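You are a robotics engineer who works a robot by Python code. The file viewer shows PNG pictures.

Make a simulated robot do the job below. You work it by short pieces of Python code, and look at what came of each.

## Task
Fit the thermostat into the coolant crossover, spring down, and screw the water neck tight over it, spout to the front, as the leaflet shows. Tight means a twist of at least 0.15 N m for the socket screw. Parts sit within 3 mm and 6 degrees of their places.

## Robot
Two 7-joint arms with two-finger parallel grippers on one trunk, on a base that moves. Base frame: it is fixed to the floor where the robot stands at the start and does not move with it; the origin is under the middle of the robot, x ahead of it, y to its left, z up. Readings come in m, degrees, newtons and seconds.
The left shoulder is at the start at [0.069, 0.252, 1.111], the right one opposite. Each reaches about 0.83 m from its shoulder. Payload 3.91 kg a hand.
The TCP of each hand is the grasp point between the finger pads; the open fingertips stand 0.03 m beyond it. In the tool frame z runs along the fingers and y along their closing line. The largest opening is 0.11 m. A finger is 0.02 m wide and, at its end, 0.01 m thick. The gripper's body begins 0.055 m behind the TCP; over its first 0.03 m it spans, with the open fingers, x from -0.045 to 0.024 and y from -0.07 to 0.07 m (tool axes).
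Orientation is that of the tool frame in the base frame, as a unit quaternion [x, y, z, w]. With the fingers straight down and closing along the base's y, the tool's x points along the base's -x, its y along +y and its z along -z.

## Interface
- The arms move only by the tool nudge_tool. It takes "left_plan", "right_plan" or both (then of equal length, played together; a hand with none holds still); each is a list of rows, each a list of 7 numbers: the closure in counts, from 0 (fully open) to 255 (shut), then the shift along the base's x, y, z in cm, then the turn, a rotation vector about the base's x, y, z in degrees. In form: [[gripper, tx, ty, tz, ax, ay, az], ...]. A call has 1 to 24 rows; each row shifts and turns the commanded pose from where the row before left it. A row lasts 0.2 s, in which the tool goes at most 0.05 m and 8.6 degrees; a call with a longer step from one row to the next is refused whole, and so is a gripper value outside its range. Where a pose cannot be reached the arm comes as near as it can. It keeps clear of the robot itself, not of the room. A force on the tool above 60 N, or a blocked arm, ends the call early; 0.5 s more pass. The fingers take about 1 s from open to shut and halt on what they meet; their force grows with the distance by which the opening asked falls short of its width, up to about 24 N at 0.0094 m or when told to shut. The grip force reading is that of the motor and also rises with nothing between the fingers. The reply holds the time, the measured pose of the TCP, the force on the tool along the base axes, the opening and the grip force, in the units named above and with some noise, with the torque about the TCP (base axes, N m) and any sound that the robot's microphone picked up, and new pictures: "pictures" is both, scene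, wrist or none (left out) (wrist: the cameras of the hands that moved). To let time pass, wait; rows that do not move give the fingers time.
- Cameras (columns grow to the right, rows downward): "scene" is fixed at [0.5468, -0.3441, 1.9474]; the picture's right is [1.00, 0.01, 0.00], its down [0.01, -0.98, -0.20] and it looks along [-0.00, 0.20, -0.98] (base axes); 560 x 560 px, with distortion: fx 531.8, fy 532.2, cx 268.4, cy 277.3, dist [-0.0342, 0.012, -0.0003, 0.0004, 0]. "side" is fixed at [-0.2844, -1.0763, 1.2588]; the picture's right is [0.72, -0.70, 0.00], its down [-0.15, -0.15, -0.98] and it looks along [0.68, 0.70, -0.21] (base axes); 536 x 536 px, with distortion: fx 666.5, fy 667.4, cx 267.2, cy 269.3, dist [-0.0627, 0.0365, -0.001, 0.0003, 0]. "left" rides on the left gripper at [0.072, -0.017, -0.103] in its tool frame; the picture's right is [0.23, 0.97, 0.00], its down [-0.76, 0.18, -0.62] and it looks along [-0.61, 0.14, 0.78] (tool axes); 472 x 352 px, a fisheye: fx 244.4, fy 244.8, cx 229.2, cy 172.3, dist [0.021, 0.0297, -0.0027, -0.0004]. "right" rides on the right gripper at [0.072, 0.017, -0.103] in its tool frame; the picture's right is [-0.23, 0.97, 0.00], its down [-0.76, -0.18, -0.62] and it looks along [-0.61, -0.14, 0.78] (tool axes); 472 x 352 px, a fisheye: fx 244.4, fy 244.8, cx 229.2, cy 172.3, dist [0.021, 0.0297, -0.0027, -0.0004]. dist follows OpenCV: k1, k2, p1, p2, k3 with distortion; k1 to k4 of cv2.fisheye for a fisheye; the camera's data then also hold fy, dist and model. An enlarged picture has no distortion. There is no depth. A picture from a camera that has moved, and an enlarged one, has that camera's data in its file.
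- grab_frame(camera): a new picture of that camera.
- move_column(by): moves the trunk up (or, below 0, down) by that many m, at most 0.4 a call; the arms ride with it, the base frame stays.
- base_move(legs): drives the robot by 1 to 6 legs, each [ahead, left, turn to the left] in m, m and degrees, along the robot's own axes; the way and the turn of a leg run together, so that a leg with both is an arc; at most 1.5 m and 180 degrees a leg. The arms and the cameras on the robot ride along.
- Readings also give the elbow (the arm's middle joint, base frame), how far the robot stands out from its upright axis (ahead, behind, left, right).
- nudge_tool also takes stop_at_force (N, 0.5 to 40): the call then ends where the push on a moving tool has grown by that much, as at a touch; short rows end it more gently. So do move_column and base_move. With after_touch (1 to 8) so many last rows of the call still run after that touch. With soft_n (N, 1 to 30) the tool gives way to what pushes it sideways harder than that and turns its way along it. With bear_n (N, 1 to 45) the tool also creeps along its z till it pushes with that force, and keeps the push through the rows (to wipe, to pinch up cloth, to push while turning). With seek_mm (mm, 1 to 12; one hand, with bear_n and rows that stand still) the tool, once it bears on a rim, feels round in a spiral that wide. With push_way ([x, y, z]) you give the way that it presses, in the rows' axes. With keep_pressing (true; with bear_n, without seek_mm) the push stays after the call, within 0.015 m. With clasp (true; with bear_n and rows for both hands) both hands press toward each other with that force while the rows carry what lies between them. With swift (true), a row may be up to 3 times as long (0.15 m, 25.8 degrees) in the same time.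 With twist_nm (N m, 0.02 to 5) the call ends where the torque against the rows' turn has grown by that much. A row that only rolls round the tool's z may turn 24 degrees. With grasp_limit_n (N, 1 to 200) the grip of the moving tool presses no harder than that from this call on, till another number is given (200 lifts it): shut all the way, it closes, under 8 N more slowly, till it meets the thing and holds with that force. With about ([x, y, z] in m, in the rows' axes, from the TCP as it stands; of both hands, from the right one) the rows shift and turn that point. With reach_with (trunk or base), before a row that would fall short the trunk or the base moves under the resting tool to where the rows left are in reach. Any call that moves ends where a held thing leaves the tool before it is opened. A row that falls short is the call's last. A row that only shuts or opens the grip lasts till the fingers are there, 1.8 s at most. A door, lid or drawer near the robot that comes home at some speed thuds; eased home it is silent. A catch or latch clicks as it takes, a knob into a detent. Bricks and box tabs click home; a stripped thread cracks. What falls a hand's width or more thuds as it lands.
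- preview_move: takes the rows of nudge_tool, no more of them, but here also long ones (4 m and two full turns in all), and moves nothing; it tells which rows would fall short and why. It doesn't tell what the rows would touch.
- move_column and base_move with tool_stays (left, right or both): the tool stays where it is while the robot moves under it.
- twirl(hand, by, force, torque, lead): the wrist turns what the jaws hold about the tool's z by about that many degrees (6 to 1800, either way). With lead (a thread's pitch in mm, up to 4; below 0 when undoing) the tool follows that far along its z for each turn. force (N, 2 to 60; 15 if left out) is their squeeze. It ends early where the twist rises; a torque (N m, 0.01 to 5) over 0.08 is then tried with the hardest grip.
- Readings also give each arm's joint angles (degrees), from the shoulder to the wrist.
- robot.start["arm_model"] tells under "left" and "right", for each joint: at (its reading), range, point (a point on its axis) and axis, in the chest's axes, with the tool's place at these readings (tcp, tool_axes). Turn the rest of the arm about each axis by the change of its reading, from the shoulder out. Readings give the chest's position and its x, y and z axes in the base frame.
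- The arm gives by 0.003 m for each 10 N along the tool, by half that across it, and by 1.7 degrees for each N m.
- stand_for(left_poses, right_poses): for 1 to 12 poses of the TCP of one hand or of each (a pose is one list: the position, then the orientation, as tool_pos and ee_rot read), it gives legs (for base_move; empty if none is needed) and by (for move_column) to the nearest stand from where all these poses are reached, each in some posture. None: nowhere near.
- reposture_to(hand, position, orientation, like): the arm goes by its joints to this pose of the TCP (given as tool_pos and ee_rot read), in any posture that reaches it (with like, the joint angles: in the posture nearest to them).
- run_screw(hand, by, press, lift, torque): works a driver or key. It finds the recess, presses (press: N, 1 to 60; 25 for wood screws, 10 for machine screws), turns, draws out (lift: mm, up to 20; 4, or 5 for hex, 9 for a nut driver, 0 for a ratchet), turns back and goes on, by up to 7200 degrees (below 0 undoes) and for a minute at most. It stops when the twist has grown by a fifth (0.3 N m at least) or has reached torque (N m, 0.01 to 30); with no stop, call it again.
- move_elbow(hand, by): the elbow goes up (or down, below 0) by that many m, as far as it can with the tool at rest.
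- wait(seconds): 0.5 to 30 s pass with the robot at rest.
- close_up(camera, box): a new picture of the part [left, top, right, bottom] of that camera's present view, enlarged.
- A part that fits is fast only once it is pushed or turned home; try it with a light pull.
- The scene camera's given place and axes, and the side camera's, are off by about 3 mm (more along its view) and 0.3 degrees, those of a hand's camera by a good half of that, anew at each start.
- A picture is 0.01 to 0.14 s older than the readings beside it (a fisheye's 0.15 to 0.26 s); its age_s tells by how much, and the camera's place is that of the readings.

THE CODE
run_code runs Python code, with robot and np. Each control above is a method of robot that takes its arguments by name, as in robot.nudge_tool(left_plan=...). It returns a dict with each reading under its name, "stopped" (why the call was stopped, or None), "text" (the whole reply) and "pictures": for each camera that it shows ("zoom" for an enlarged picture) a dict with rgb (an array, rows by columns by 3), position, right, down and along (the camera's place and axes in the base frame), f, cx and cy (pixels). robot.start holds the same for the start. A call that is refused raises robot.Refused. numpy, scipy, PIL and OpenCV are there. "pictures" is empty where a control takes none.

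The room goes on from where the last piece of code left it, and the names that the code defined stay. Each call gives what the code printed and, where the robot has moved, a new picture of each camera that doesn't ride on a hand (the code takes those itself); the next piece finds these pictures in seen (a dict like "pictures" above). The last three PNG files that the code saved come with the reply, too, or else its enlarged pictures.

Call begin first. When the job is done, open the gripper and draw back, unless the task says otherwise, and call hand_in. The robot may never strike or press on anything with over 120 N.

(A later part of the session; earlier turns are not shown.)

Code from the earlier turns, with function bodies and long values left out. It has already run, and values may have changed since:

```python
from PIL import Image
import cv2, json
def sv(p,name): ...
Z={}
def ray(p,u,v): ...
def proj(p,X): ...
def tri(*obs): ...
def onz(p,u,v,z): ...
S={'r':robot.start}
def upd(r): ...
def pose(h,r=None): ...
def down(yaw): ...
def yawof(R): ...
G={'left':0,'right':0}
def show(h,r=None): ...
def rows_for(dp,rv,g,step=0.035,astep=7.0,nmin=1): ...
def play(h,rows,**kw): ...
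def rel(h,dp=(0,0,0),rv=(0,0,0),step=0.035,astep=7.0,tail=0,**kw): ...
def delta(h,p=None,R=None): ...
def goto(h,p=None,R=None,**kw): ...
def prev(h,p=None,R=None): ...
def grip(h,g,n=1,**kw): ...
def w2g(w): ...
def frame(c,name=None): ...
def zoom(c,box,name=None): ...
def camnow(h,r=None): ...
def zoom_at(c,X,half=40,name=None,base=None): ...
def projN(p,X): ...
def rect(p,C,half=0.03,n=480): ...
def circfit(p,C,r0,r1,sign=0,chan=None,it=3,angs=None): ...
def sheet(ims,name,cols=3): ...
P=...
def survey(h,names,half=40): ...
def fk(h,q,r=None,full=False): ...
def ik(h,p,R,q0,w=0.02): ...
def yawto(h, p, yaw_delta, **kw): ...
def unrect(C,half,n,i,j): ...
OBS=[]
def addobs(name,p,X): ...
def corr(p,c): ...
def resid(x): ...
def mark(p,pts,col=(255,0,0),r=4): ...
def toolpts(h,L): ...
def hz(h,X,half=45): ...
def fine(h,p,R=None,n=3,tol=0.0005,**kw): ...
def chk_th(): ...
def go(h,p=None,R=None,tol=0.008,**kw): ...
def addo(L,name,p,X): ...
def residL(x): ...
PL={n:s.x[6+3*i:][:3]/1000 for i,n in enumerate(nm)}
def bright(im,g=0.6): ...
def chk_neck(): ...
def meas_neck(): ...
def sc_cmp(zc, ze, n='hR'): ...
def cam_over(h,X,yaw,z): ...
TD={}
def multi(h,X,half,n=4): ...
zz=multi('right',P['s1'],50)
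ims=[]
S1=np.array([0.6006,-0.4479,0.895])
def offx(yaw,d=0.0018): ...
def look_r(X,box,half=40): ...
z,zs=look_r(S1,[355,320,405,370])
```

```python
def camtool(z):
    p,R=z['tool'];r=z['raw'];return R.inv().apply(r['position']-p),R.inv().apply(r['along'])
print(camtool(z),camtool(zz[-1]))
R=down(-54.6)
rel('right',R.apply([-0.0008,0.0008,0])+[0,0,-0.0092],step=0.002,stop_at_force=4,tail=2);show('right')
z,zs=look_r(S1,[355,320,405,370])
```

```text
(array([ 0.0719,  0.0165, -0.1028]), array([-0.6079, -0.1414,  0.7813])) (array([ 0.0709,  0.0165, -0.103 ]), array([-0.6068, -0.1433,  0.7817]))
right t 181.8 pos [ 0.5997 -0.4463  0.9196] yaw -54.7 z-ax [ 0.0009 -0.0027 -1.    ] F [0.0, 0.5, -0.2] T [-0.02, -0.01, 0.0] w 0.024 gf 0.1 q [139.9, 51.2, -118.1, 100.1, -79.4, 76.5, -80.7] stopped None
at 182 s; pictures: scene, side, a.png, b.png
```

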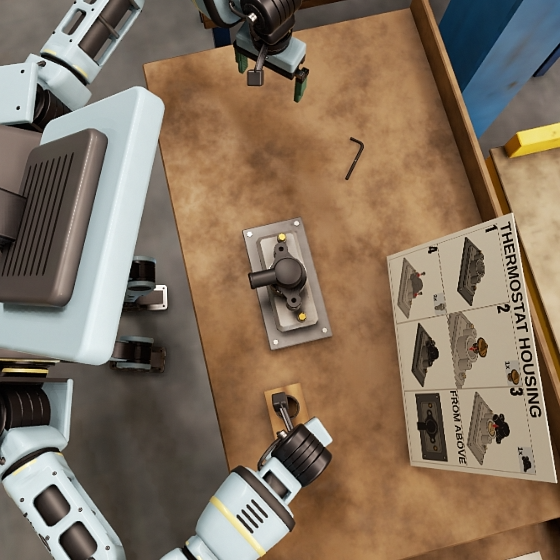

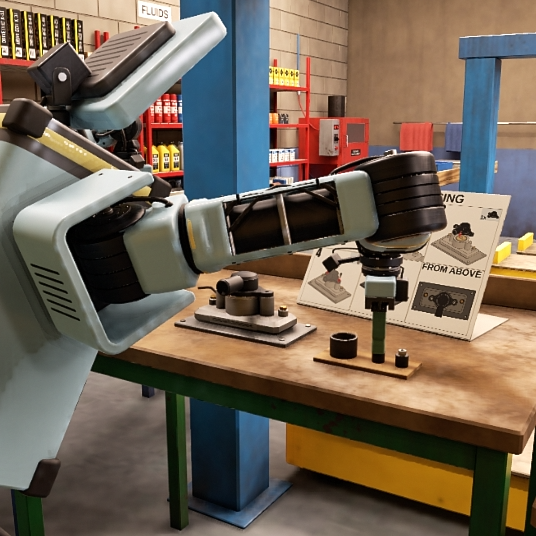

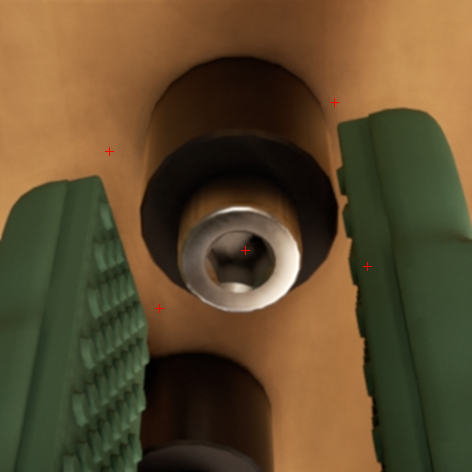

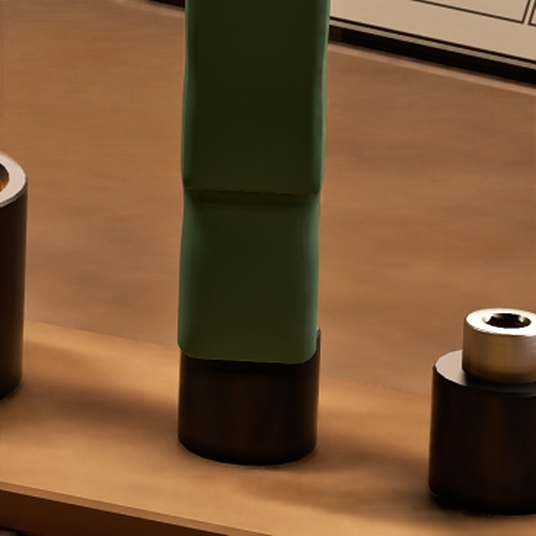

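```python
rel('right',R.apply([-0.0005,0,0]),tail=1)
grip('right',255,3);show('right')
z,zs=look_r(S1,[355,320,405,370]);Zs_grip=z
rel('right',[0,0,0.03],step=0.005,stop_at_force=10);rel('right',[0,0,0.03],step=0.015,tail=3);show('right')
z=hz('right',toolpts('right',[[0,0,0.03]])[0],40);sv(z,'b.png');Zs_held=z
zs=zoom('side',[350,290,410,350],'c.png')
```

```text
right t 183.6 pos [ 0.601  -0.4479  0.9181] yaw -54.7 z-ax [ 0.0009 -0.0027 -1.    ] F [-0.4, -0.6, 0.0] T [-0.01, 0.02, -0.02] w 0.0114 gf 23.6 q [139.9, 51.3, -118.1, 100.1, -79.4, 76.5, -80.8] stopped None
right t 186.5 pos [ 0.6012 -0.4454  0.9801] yaw -54.8 z-ax [-0.0045 -0.0044 -1.    ] F [-0.2, 1.1, 0.6] T [0.01, -0.01, 0.01] w 0.0114 gf 24.2 q [143.2, 51.0, -114.3, 98.4, -75.7, 83.6, -82.0] stopped None
at 187 s; pictures: scene, side, a.png, b.png, c.png
```

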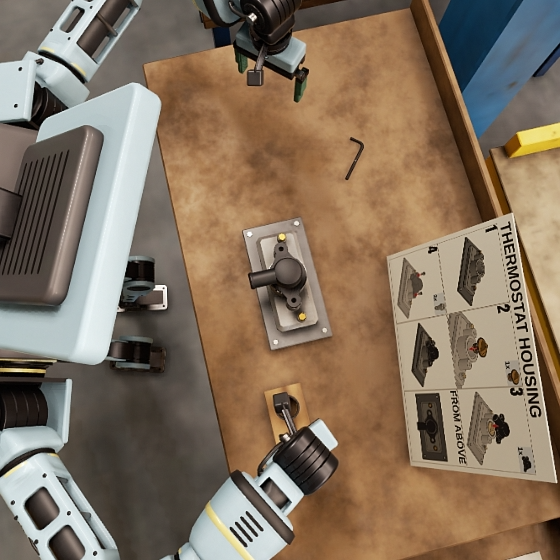

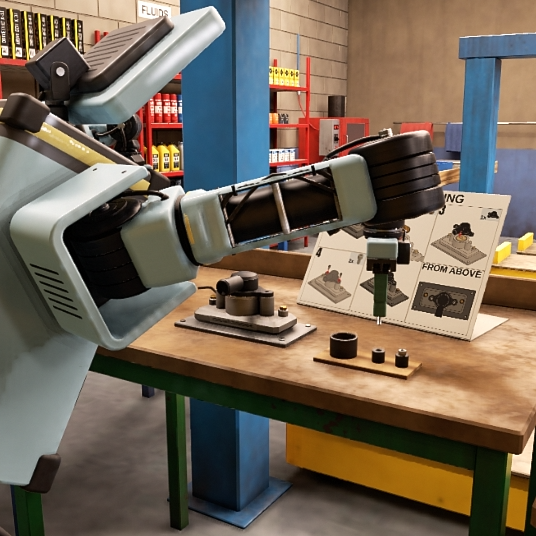

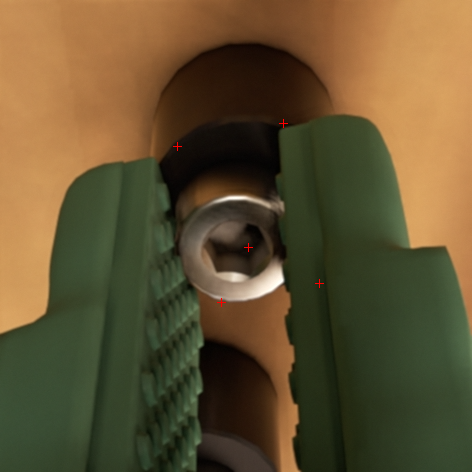

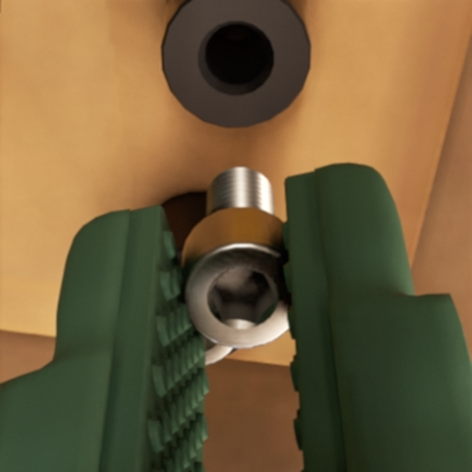

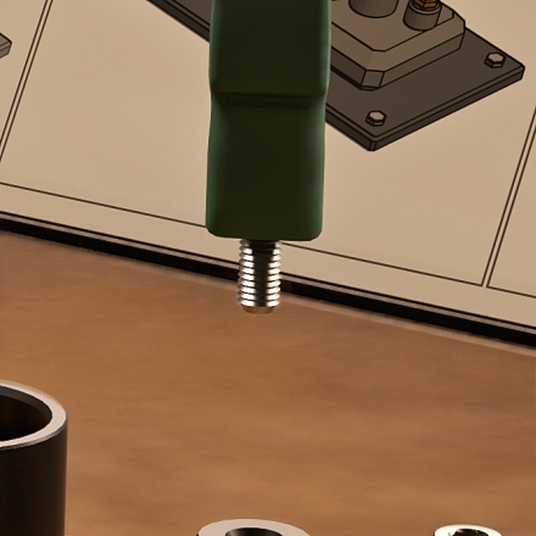

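```python
allz=[o[1] for o in OBS]
ct=[(z['tool'][1].inv().apply(z['position']-z['tool'][0]),z['tool'][1].inv().as_matrix()@np.array([z['right'],z['down'],z['along']]).T) for z in allz]
print(np.mean([c[0] for c in ct],0),np.std([c[0] for c in ct],0));print(np.mean([c[1] for c in ct],0).T)
HR=np.array([0.5972,-0.1830,0.9437])
rel('right',[0,0,0.05])
go('right',[HR[0],HR[1],1.03],down(-35),step=0.025);show('right')
goto('right',[HR[0],HR[1],0.998],down(-35),step=0.006,stop_at_force=4,tail=3);show('right')
z=hz('right',HR,40);sv(z,'a.png');Zh=z
zs=zoom('side',[240,262,295,317],'b.png')
```

```text
[ 0.0721  0.0171 -0.103 ] [0.0013 0.0013 0.0007]
[[-0.2271  0.9739  0.0003]
 [-0.7618 -0.1775 -0.623 ]
 [-0.6067 -0.1417  0.7823]]
right t 190.0 pos [ 0.5973 -0.1835  1.0282] yaw -34.9 z-ax [ 0.0037  0.0051 -1.    ] F [-0.4, -0.1, -0.5] T [0.0, -0.02, 0.03] w 0.0114 gf 24.0 q [143.3, 15.7, -105.0, 86.1, -66.1, 83.9, -78.9] stopped None
right t 191.9 pos [ 0.5951 -0.1829  1.0001] yaw -34.8 z-ax [-0.0006 -0.0019 -1.    ] F [0.5, 0.3, -0.4] T [0.03, 0.02, 0.0] w 0.0114 gf 24.0 q [140.9, 15.4, -106.2, 87.3, -68.2, 81.7, -77.8] stopped None
at 192 s; pictures: scene, side, a.png, b.png
```

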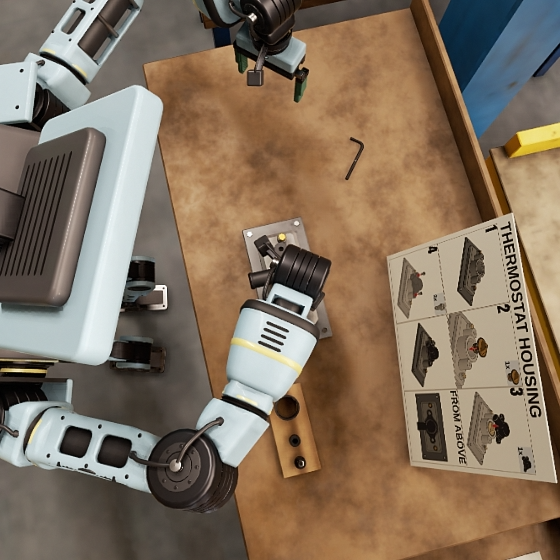

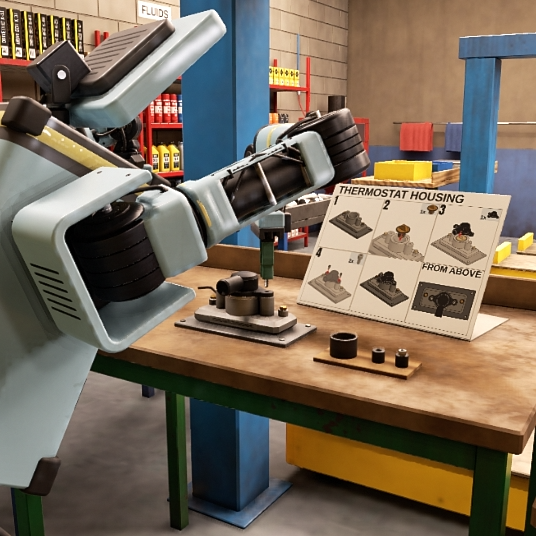

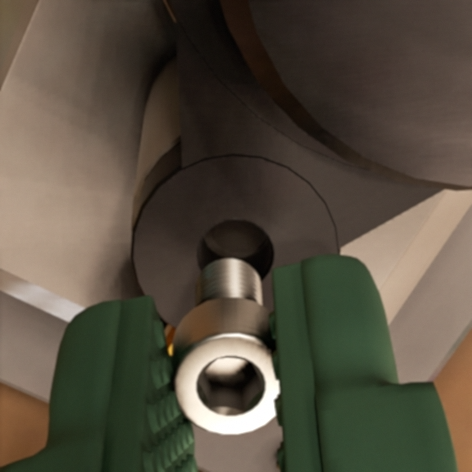

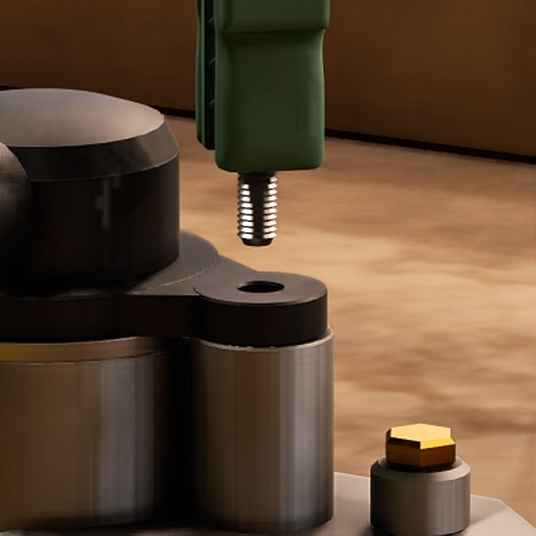

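```python
rel('right',[0.0011,-0.0003,-0.0075],step=0.002,stop_at_force=3,tail=3);show('right')
z=hz('right',HR,40);sv(z,'a.png');Zh=z
zs=zoom('side',[240,262,295,317],'b.png')
```

```text
right t 193.5 pos [ 0.5973 -0.1825  0.9932] yaw -34.8 z-ax [-0.0006 -0.0019 -1.    ] F [0.8, -0.1, 0.0] T [-0.05, -0.02, -0.01] w 0.0114 gf 24.3 q [140.1, 15.3, -106.5, 87.3, -68.9, 81.1, -77.8] stopped None
at 194 s; pictures: scene, side, a.png, b.png
```

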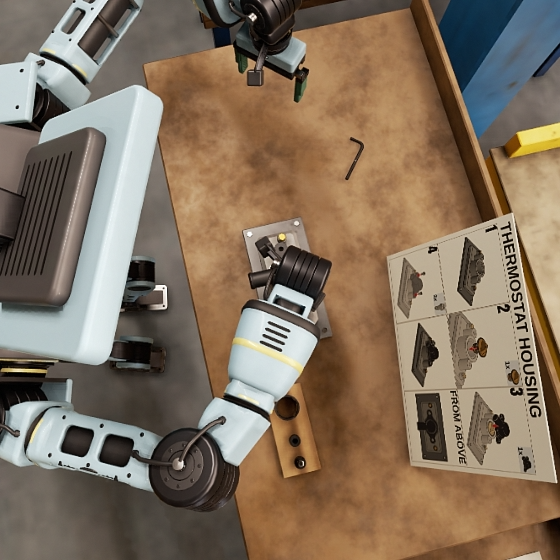

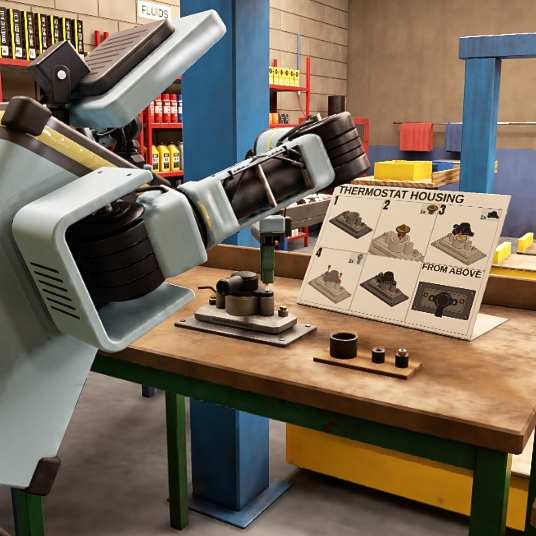

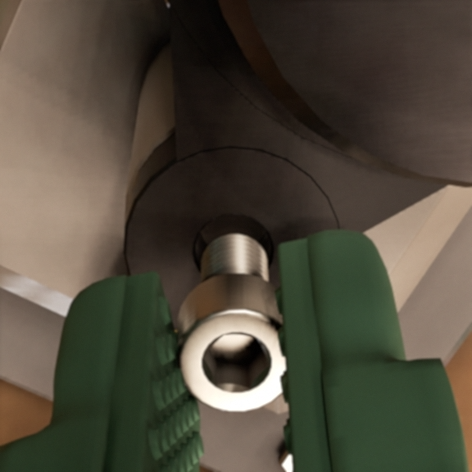

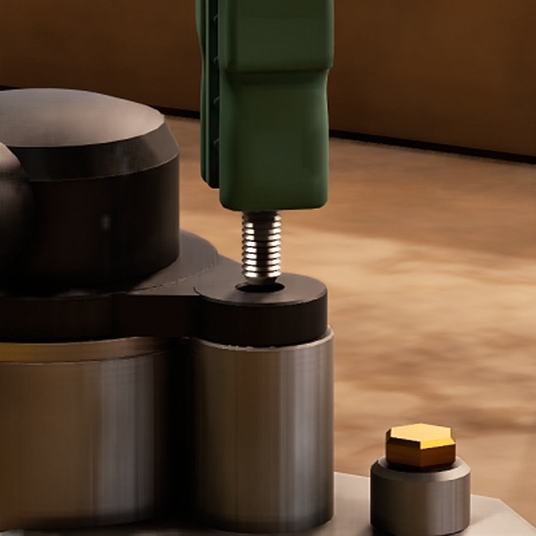

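```python
rel('right',[0,0,-0.005],step=0.001,stop_at_force=3);show('right')
if not S['r']['stopped']:
    rel('right',[0.0004,0,-0.009],step=0.0007,stop_at_force=3);show('right')
upd(robot.wait(seconds=0.5));show('right')
z=hz('right',HR,40);sv(z,'a.png');Zh=z
zs=zoom('side',[240,262,295,317],'b.png')
```

```text
right t 194.9 pos [ 0.5986 -0.1806  0.9868] yaw -35.0 z-ax [ 0.0013 -0.0025 -1.    ] F [0.0, 0.2, 1.1] T [-0.01, -0.03, 0.0] w 0.0114 gf 24.0 q [139.6, 15.2, -106.7, 87.4, -69.3, 80.6, -77.5] stopped None
STOP stopped in row 10 (right hand): the force on the tool changed by as much as was asked; the commanded pose now lies on the row's line, as far along as the tool got
right t 197.5 pos [ 0.5982 -0.1819  0.9815] yaw -34.9 z-ax [-0.0006 -0.0019 -1.    ] F [0.1, -0.8, 0.1] T [-0.01, -0.07, 0.0] w 0.0114 gf 24.5 q [139.1, 15.3, -107.0, 87.7, -69.9, 80.1, -77.4] stopped stopped in row 10 (right hand): the force on the tool changed by as much as was asked; the commanded pose now lies on the row's line, as far along as the tool got
right t 198.0 pos [ 0.5982 -0.1819  0.9815] yaw -34.9 z-ax [-0.0006 -0.0019 -1.    ] F [0.2, 0.4, -1.2] T [0.01, 0.03, 0.0] w 0.0114 gf 23.9 q [139.1, 15.3, -107.0, 87.7, -69.9, 80.1, -77.4] stopped None
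at 198 s; pictures: scene, side, a.png, b.png
```

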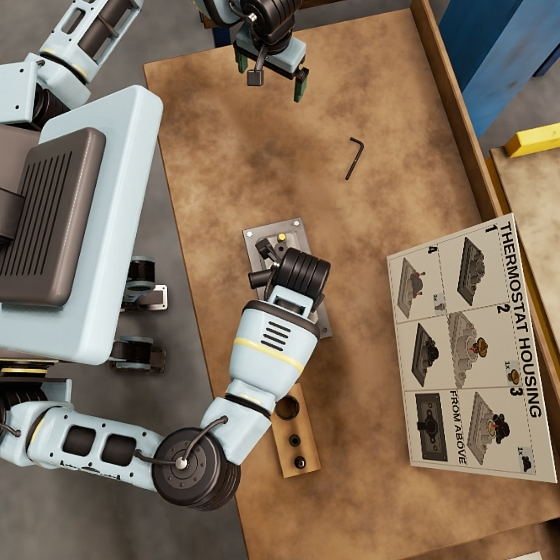

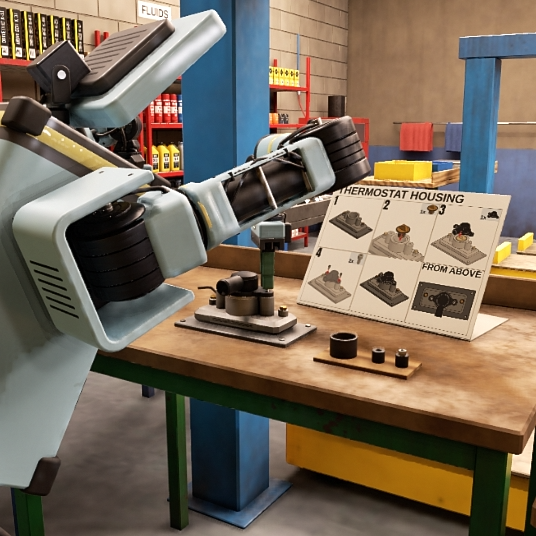

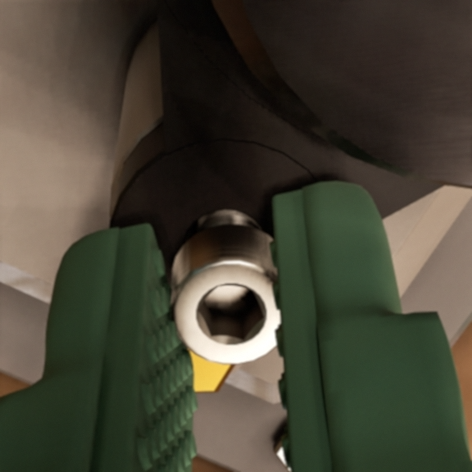

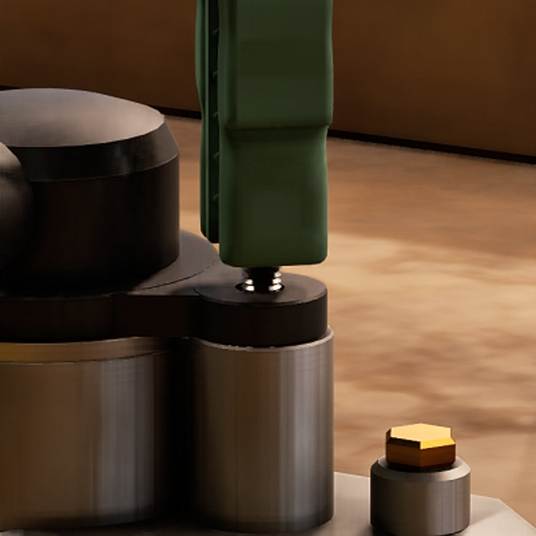

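```python
def brief(r):
    L=[l for l in r['text'].split('\n') if not any(l.startswith(k) for k in ['left_','right_','time_s','trunk','robot x','stands','chest'])]
    print(' | '.join(L))
r=upd(robot.nudge_tool(right_plan=[[255,0,0,0,0,0,0]]*3+[[255,0,0,0,0,0,-10]]*20,bear_n=4,twist_nm=0.12));show('right');brief(r)
z=hz('right',HR,40);sv(z,'a.png');Zh=z
zs=zoom('side',[240,262,295,317],'b.png')
```

```text
right t 203.0 pos [ 0.5977 -0.1818  0.9808] yaw 125.0 z-ax [ 0.001   0.0062 -1.    ] F [-2.6, 1.8, 3.3] T [0.01, 0.04, 0.04] w 0.0114 gf 23.9 q [152.8, 8.7, -127.0, 88.0, -51.4, 65.2, 114.4] stopped None
right joints allow a turn about the tool's z of: [70.0, -290.0]
at 203 s; pictures: scene, side, a.png, b.png
```

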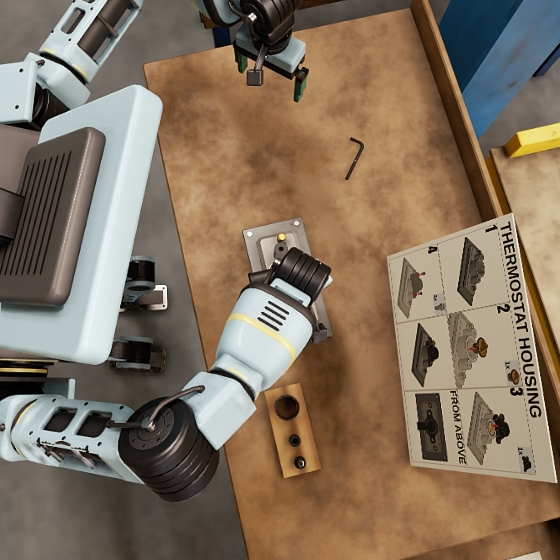

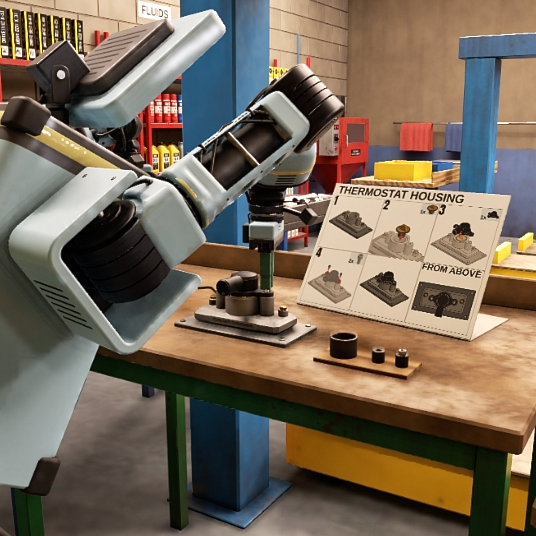

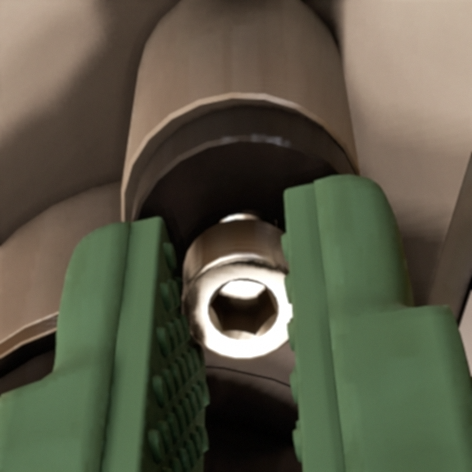

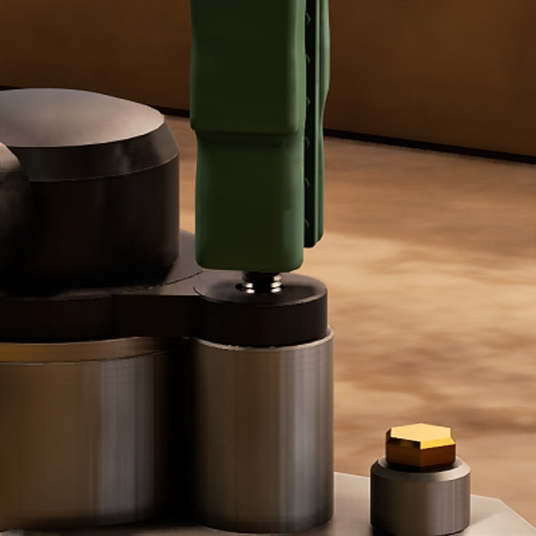

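```python
r=upd(robot.twirl(hand='right',by=540,force=15,lead=1.25));show('right');brief(r)
z=hz('right',HR,40);sv(z,'a.png');Zh=z
zs=zoom('side',[240,262,295,317],'b.png')
```

```text
right t 235.4 pos [ 0.5968 -0.1812  0.9788] yaw 125.5 z-ax [ 0.0044 -0.0045 -1.    ] F [-0.4, -0.2, 0.0] T [0.0, 0.0, 0.03] w 0.0201 gf 0.1 q [130.5, 16.8, -96.8, 88.1, -79.0, 87.3, 125.0] stopped None
fingers rolled: 540.0 | strokes: 4
at 235 s; pictures: scene, side, a.png, b.png
```

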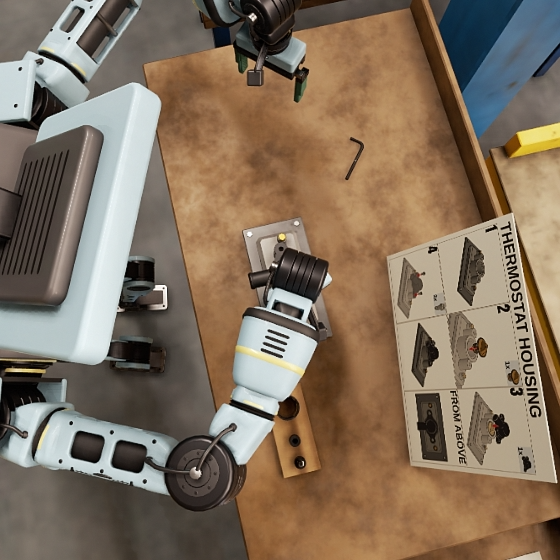

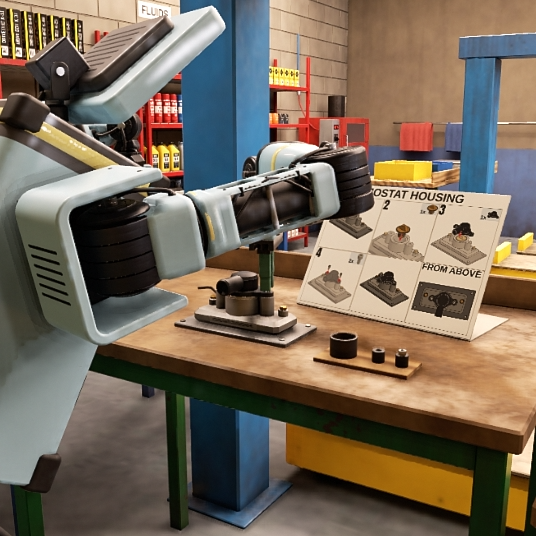

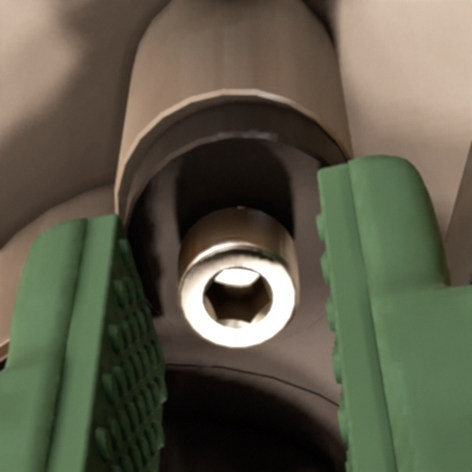

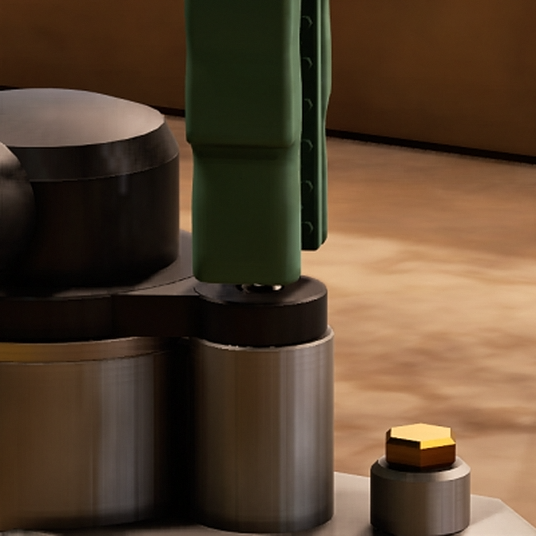

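```python
G['right']=w2g(0.024)
rel('right',[0,0,0.05],step=0.01)
zoom('side',[240,262,295,317],'c.png')
yawto('right',[0.605,-0.33,1.04],170);show('right')
S2=P['s2'].copy()+[-0.0004,0,0];S2[2]=0.895
y2=np.degrees(np.arctan2(S2[1]+1.0763,S2[0]+0.2844))-90;print(y2)
go('right',S2+[0,0,0.08],down(y2),step=0.025,tail=1)
goto('right',S2+offx(y2,0.0012)+[0,0,0.034],down(y2),step=0.008,stop_at_force=4,tail=3);show('right')
z,zs=look_r(S2,[378,322,428,372])
```

```text
right t 242.8 pos [ 0.6049 -0.3291  1.0419] yaw -64.7 z-ax [-0.004   0.0049 -1.    ] F [0.4, -0.9, 0.6] T [0.01, 0.01, -0.01] w 0.0239 gf 0.1 q [128.6, 37.1, -82.4, 94.1, -80.9, 102.6, -56.8] stopped None
-56.73252859793747
right t 247.2 pos [ 0.6088 -0.4878  0.9313] yaw -56.7 z-ax [ 0.0019  0.0035 -1.    ] F [0.1, 0.3, 0.5] T [-0.01, 0.0, 0.04] w 0.0239 gf 0.1 q [116.7, 57.4, -85.1, 95.9, -90.9, 92.8, -84.8] stopped None
at 247 s; pictures: scene, side, c.png, a.png, b.png
```

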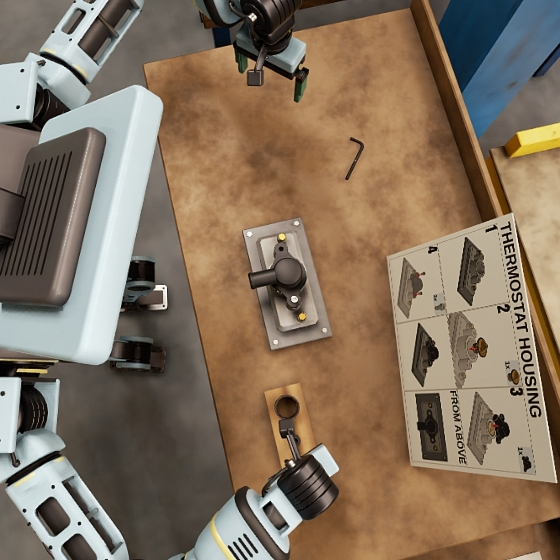

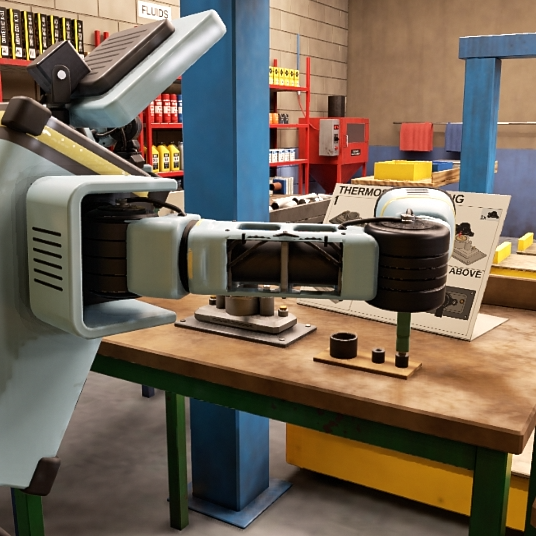

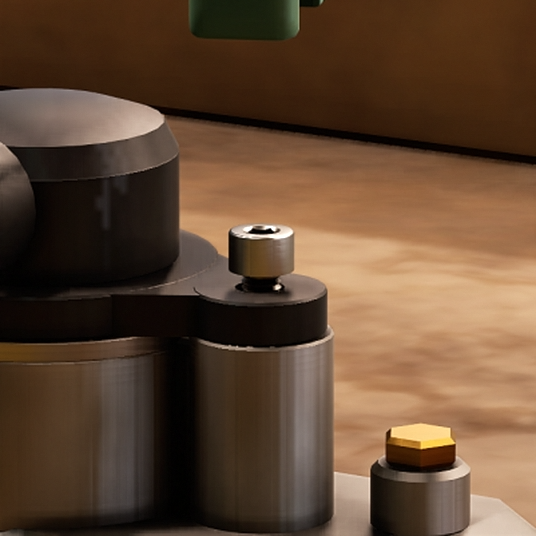

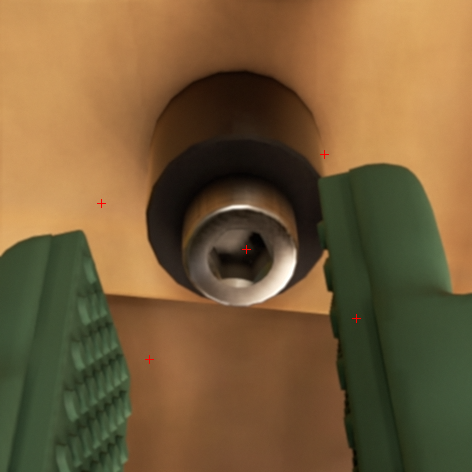

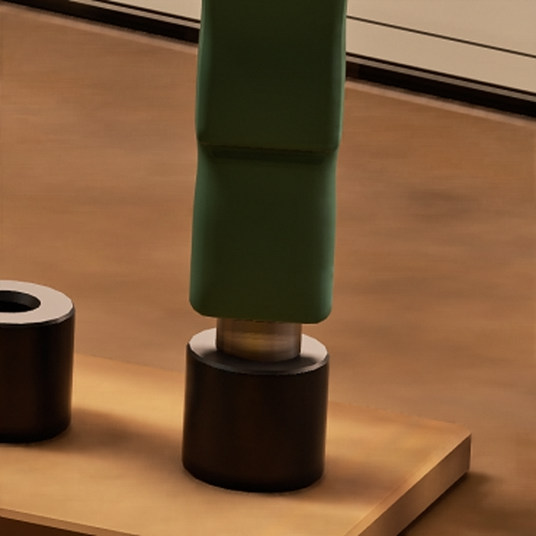

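```python
AX={'right':np.mean([c[1] for c in ct],0)}
U_,_,V_=np.linalg.svd(AX['right']);AX['right']=U_@V_
AX['left']=np.diag([1,-1,1])@AX['right']@np.diag([-1,1,1])
CP={'right':np.array([0.072,0.017,-0.103]),'left':np.array([0.072,-0.017,-0.103])}
def tcam(z,h):
    q=dict(z.get('raw',z));q['position']=CP[h].copy();q['right'],q['down'],q['along']=AX[h].T;return q
print('held head',onz(tcam(Zs_held,'right'),242,298,0.0233),'now',onz(tcam(z,'right'),240,256,0.0332))
R=down(y2)
rel('right',R.apply([0.0002,0.002,0])+[0,0,-0.0097],step=0.002,stop_at_force=4,tail=2);show('right')
z,zs=look_r(S2,[378,322,428,372])
```

```text
held head [-0.001   0.0012  0.0233] now [-0.0005  0.0038  0.0332]
right t 248.8 pos [ 0.6115 -0.4863  0.9218] yaw -56.7 z-ax [ 0.0019  0.0035 -1.    ] F [0.7, 0.3, 0.4] T [-0.01, 0.0, 0.0] w 0.0239 gf 0.1 q [115.7, 57.0, -85.4, 95.6, -91.6, 91.8, -84.8] stopped None
at 249 s; pictures: scene, side, a.png, b.png
```

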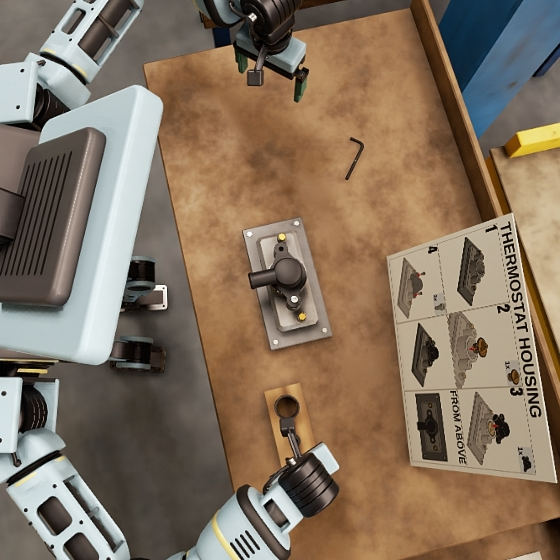

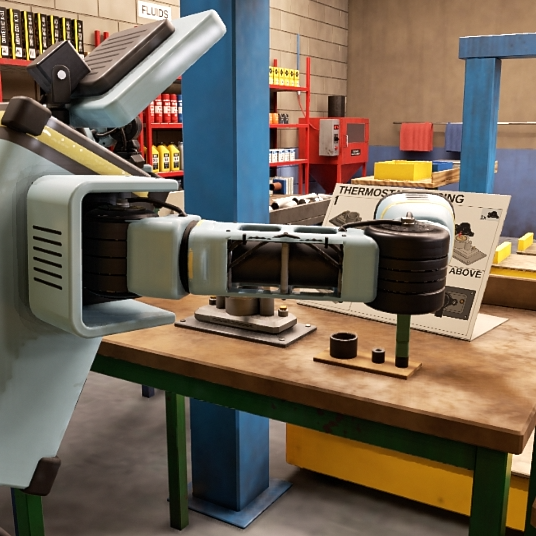

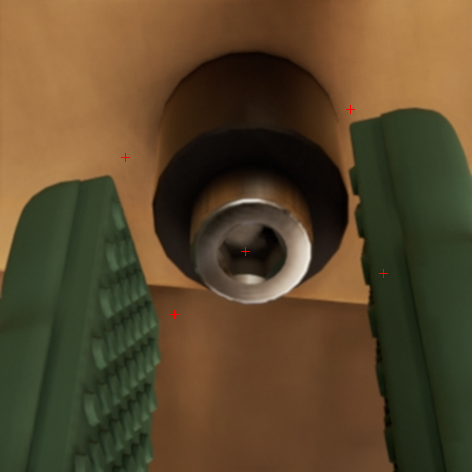

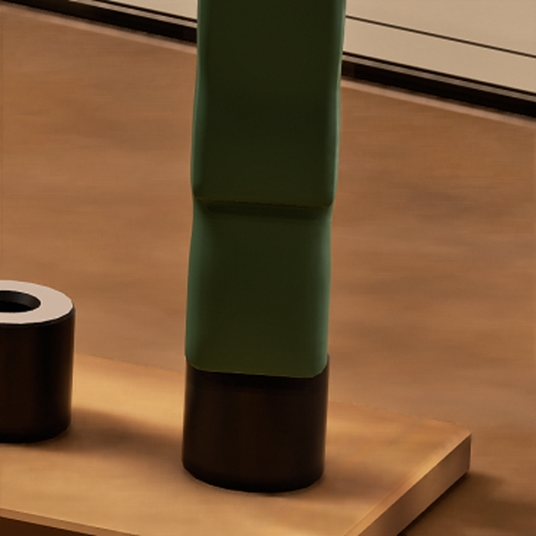

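```python
rel('right',R.apply([0,0.0003,0])+[0,0,-0.0005],tail=1)
grip('right',255,3);show('right')
rel('right',[0,0,0.03],step=0.005,stop_at_force=10);rel('right',[0,0,0.03],step=0.015,tail=3);show('right')
z=hz('right',toolpts('right',[[0,0,0.03]])[0],40);Zs_held2=z;sv(z,'c.png')
HL=np.array([0.5722,-0.0812,0.9437])
rel('right',[0,0,0.07])
go('right',[HL[0],HL[1],1.05],down(-60),step=0.025);show('right')
r=upd(robot.move_elbow(hand='right',by=0.06));print(r['right_elbow'])
goto('right',[HL[0],HL[1],1.0],down(-60),step=0.006,stop_at_force=4,tail=3);show('right')
z=hz('right',HL,40);sv(z,'a.png');Zh=z
zs=zoom('side',[195,255,250,310],'b.png')
```

```text
right t 250.3 pos [ 0.6112 -0.4861  0.921 ] yaw -56.7 z-ax [ 0.0019  0.0035 -1.    ] F [-0.1, -0.1, 0.0] T [-0.01, -0.01, 0.01] w 0.0108 gf 24.1 q [115.7, 56.9, -85.3, 95.6, -91.6, 91.9, -84.6] stopped None
right t 253.0 pos [ 0.6113 -0.4867  0.98  ] yaw -56.7 z-ax [ 0.0019  0.0035 -1.    ] F [-0.1, 0.3, 0.0] T [-0.02, 0.0, 0.01] w 0.0108 gf 24.1 q [121.7, 56.3, -83.8, 94.5, -87.8, 98.1, -84.8] stopped None
right t 257.8 pos [ 0.5709 -0.0809  1.0482] yaw -59.8 z-ax [-0.001  -0.0017 -1.    ] F [-0.3, 0.3, -0.5] T [0.02, 0.02, 0.02] w 0.0108 gf 23.9 q [129.3, 0.7, -82.3, 75.6, -81.5, 100.3, -43.7] stopped None
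[0.4549, -0.3657, 1.2405]
right t 261.5 pos [ 0.5725 -0.0806  1.0004] yaw -59.9 z-ax [-0.002  -0.0035 -1.    ] F [0.1, 0.1, -0.1] T [0.01, 0.01, 0.0] w 0.0108 gf 23.8 q [137.1, 0.3, -102.5, 77.4, -68.8, 82.8, -46.5] stopped None
at 262 s; pictures: scene, side, c.png, a.png, b.png
```

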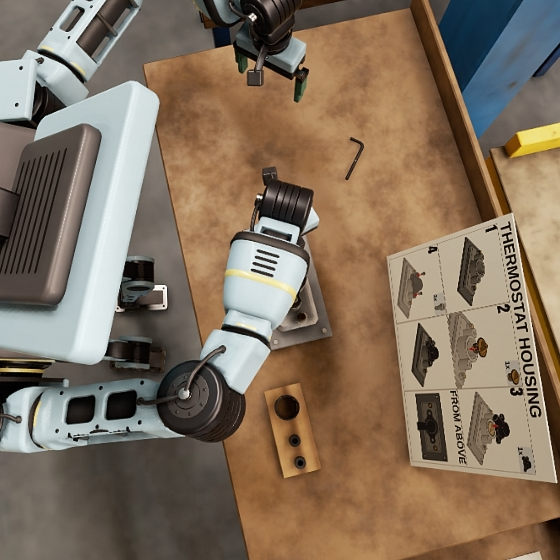

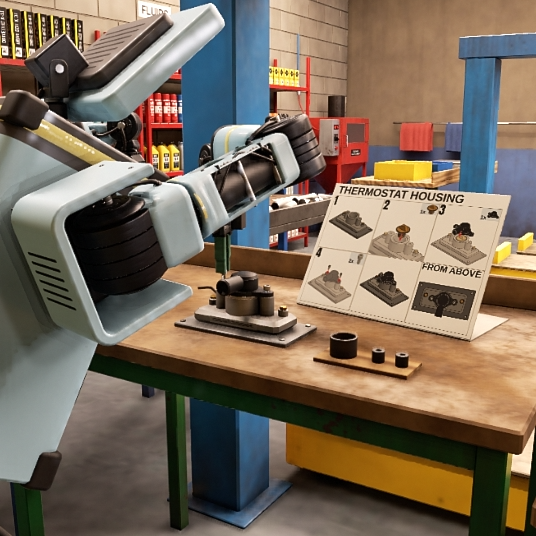

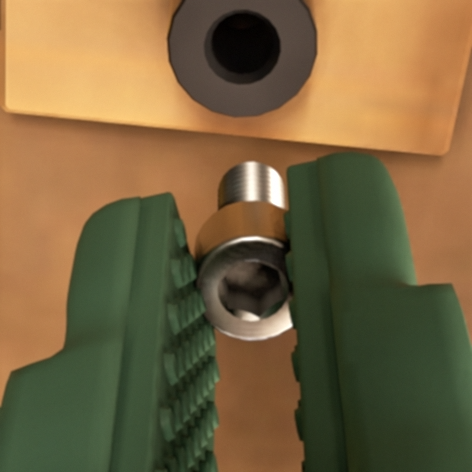

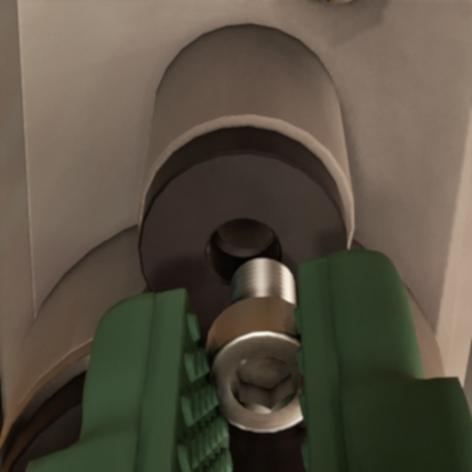

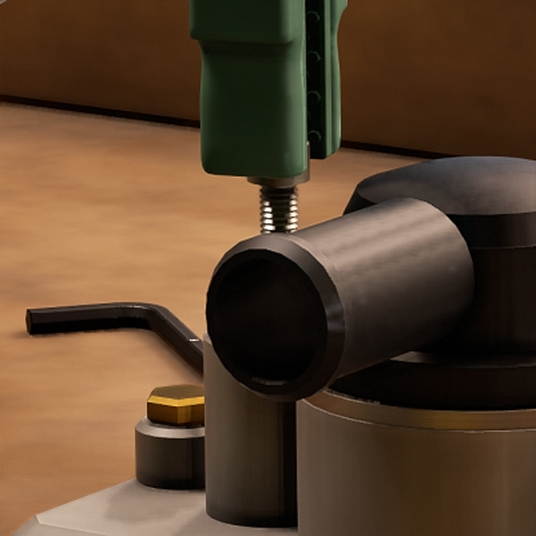

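```python
rel('right',[-0.0024,-0.0011,-0.004],step=0.002,stop_at_force=3,tail=3);show('right')
z=hz('right',HL,36);Image.fromarray(bright(z['rgb'])).save('a.png');Zh=z
zs=zoom('side',[200,262,245,307],'b.png')
```

```text
right t 262.9 pos [ 0.5711 -0.0824  0.9965] yaw -59.9 z-ax [-0.002  -0.0035 -1.    ] F [-0.5, 0.1, -0.4] T [-0.02, -0.01, 0.03] w 0.0108 gf 23.8 q [136.9, 0.8, -102.7, 78.4, -69.2, 82.2, -45.9] stopped None
at 263 s; pictures: scene, side, a.png, b.png
```

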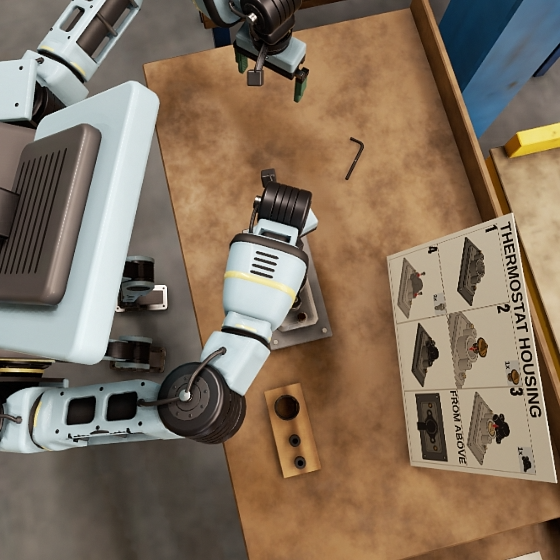

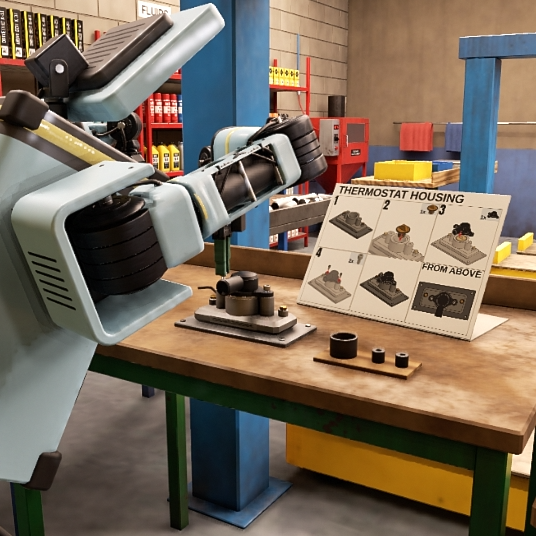

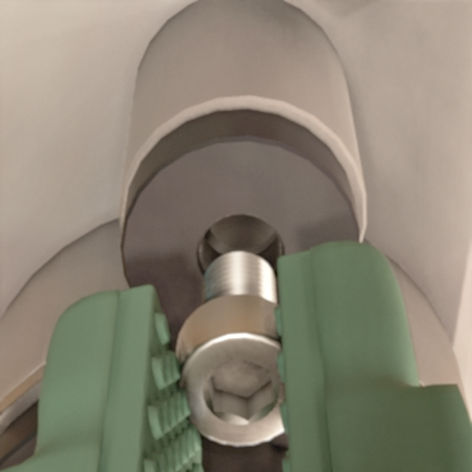

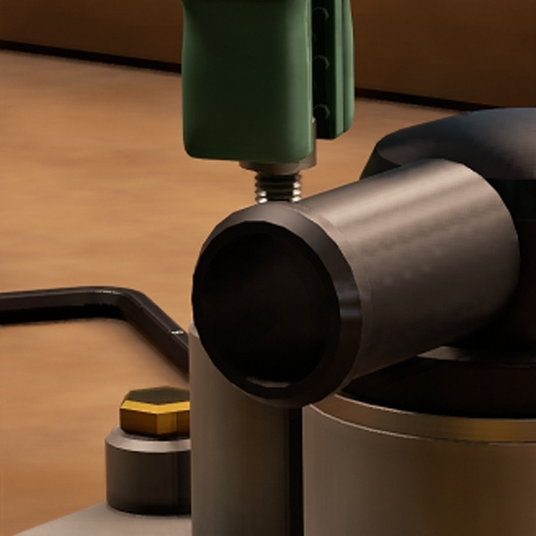

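```python
def side_rel(zs,u,v,ref):
    # offset (right, up) in mm of a pixel from the vertical through a reference point
    o,d=ray(zs,u,v);h=(ref-o)[:2];L=np.linalg.norm(h);h=h/L
    X=o+d*L/(d[:2]@h);rt=np.array([h[1],-h[0]]);return np.array([(X-ref)[:2]@rt,X[2]-ref[2]])*1000
def side_ref(zs,u,v,X):
    o,d=ray(zs,u,v);return o+d*np.linalg.norm((X-o)[:2])/np.linalg.norm(d[:2])
refL=side_ref(Z['side_base'],184,187,P['hL']);refR=side_ref(Z['side_base'],335,210,P['hR'])
print(refL,refR,projN(zs,refL),projN(zs,refL+[0,0,0.009]))
print('head bottom',side_rel(zs,278,160,refL),'boss left',side_rel(zs,190,340,refL))
tz=tcam(z,'right')
for zt in (0.050,0.053,0.056,0.059): print(zt,onz(tz,241,251,zt),np.linalg.norm(onz(tz,122,255,zt)-onz(tz,358,245,zt)))
print('head',onz(tz,236,391,0.0233),onz(tz,236,391,0.0253))
```

```text
[ 0.5669 -0.0776  0.9375] [ 0.5924 -0.1783  0.9374] (np.float64(274.6338857306383), np.float64(322.39112809319045)) (np.float64(273.8973896246124), np.float64(270.8268528276905))
head bottom [ 0.9139 28.3413] boss left [-14.4216  -2.7363]
0.05 [0.0003 0.0022 0.05  ] 0.025961008105340307
0.053 [-0.0011  0.0019  0.053 ] 0.026470047479954822
0.056 [-0.0025  0.0016  0.056 ] 0.026979086854569338
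0.059 [-0.0039  0.0013  0.059 ] 0.027488126229183847
head [-0.0014  0.0011  0.0233] [-0.0026  0.0008  0.0253]
at 263 s; pictures: none, as the robot has not moved
```

```python
R=down(-60)
rel('right',R.apply([0.0014,0.0003,0])+[0,0,-0.0025],step=0.002,stop_at_force=3,tail=3);show('right')
z=hz('right',HL,36);Image.fromarray(bright(z['rgb'])).save('a.png');Zh=z
zs=zoom('side',[200,262,245,307],'b.png')
```

```text
right t 264.1 pos [ 0.5701 -0.0812  0.9941] yaw -59.9 z-ax [-0.002  -0.0035 -1.    ] F [-0.3, -0.6, 0.0] T [-0.04, 0.0, 0.0] w 0.0108 gf 23.9 q [136.7, 0.7, -102.8, 78.6, -69.4, 82.0, -45.7] stopped None
at 264 s; pictures: scene, side, a.png, b.png
```

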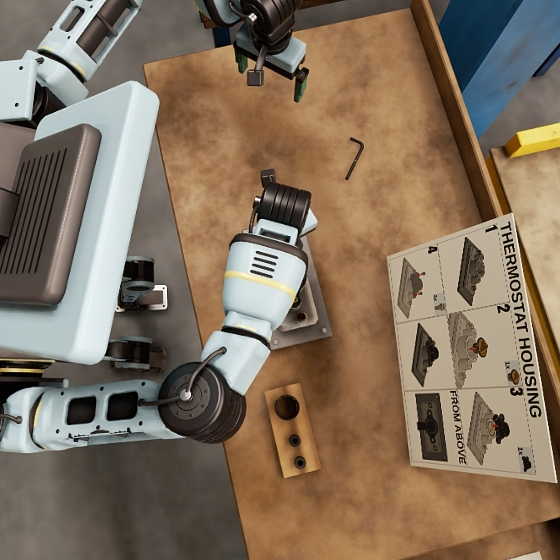

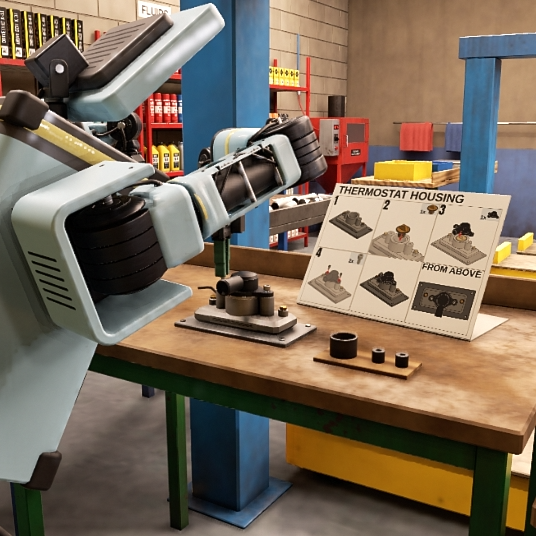

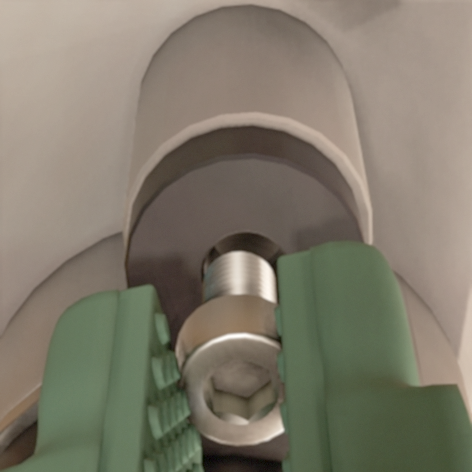

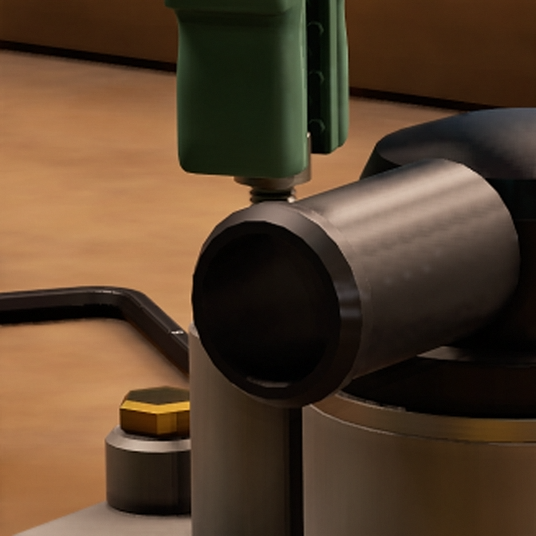

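```python
rel('right',R.apply([0.0002,0.0007,0]),tail=1)
rel('right',[0,0,-0.013],step=0.0007,stop_at_force=3);show('right')
upd(robot.wait(seconds=0.5));show('right')
z=hz('right',HL,36);Image.fromarray(bright(z['rgb'])).save('a.png');Zh=z
zs=zoom('side',[200,262,245,307],'b.png')
```

```text
STOP stopped in row 16 (right hand): the force on the tool changed by as much as was asked; the commanded pose now lies on the row's line, as far along as the tool got
right t 268.2 pos [ 0.5715 -0.0796  0.9841] yaw -59.9 z-ax [-0.001  -0.0017 -1.    ] F [0.8, 0.7, -1.2] T [0.06, -0.04, -0.02] w 0.0108 gf 24.5 q [135.8, 0.6, -103.3, 78.7, -70.2, 81.1, -45.5] stopped stopped in row 16 (right hand): the force on the tool changed by as much as was asked; the commanded pose now lies on the row's line, as far along as the tool got
right t 268.8 pos [ 0.5715 -0.0796  0.9841] yaw -59.9 z-ax [-0.001  -0.0017 -1.    ] F [-1.1, 0.7, -1.9] T [0.04, -0.02, -0.03] w 0.0108 gf 24.2 q [135.8, 0.6, -103.3, 78.7, -70.2, 81.1, -45.5] stopped None
at 269 s; pictures: scene, side, a.png, b.png
```

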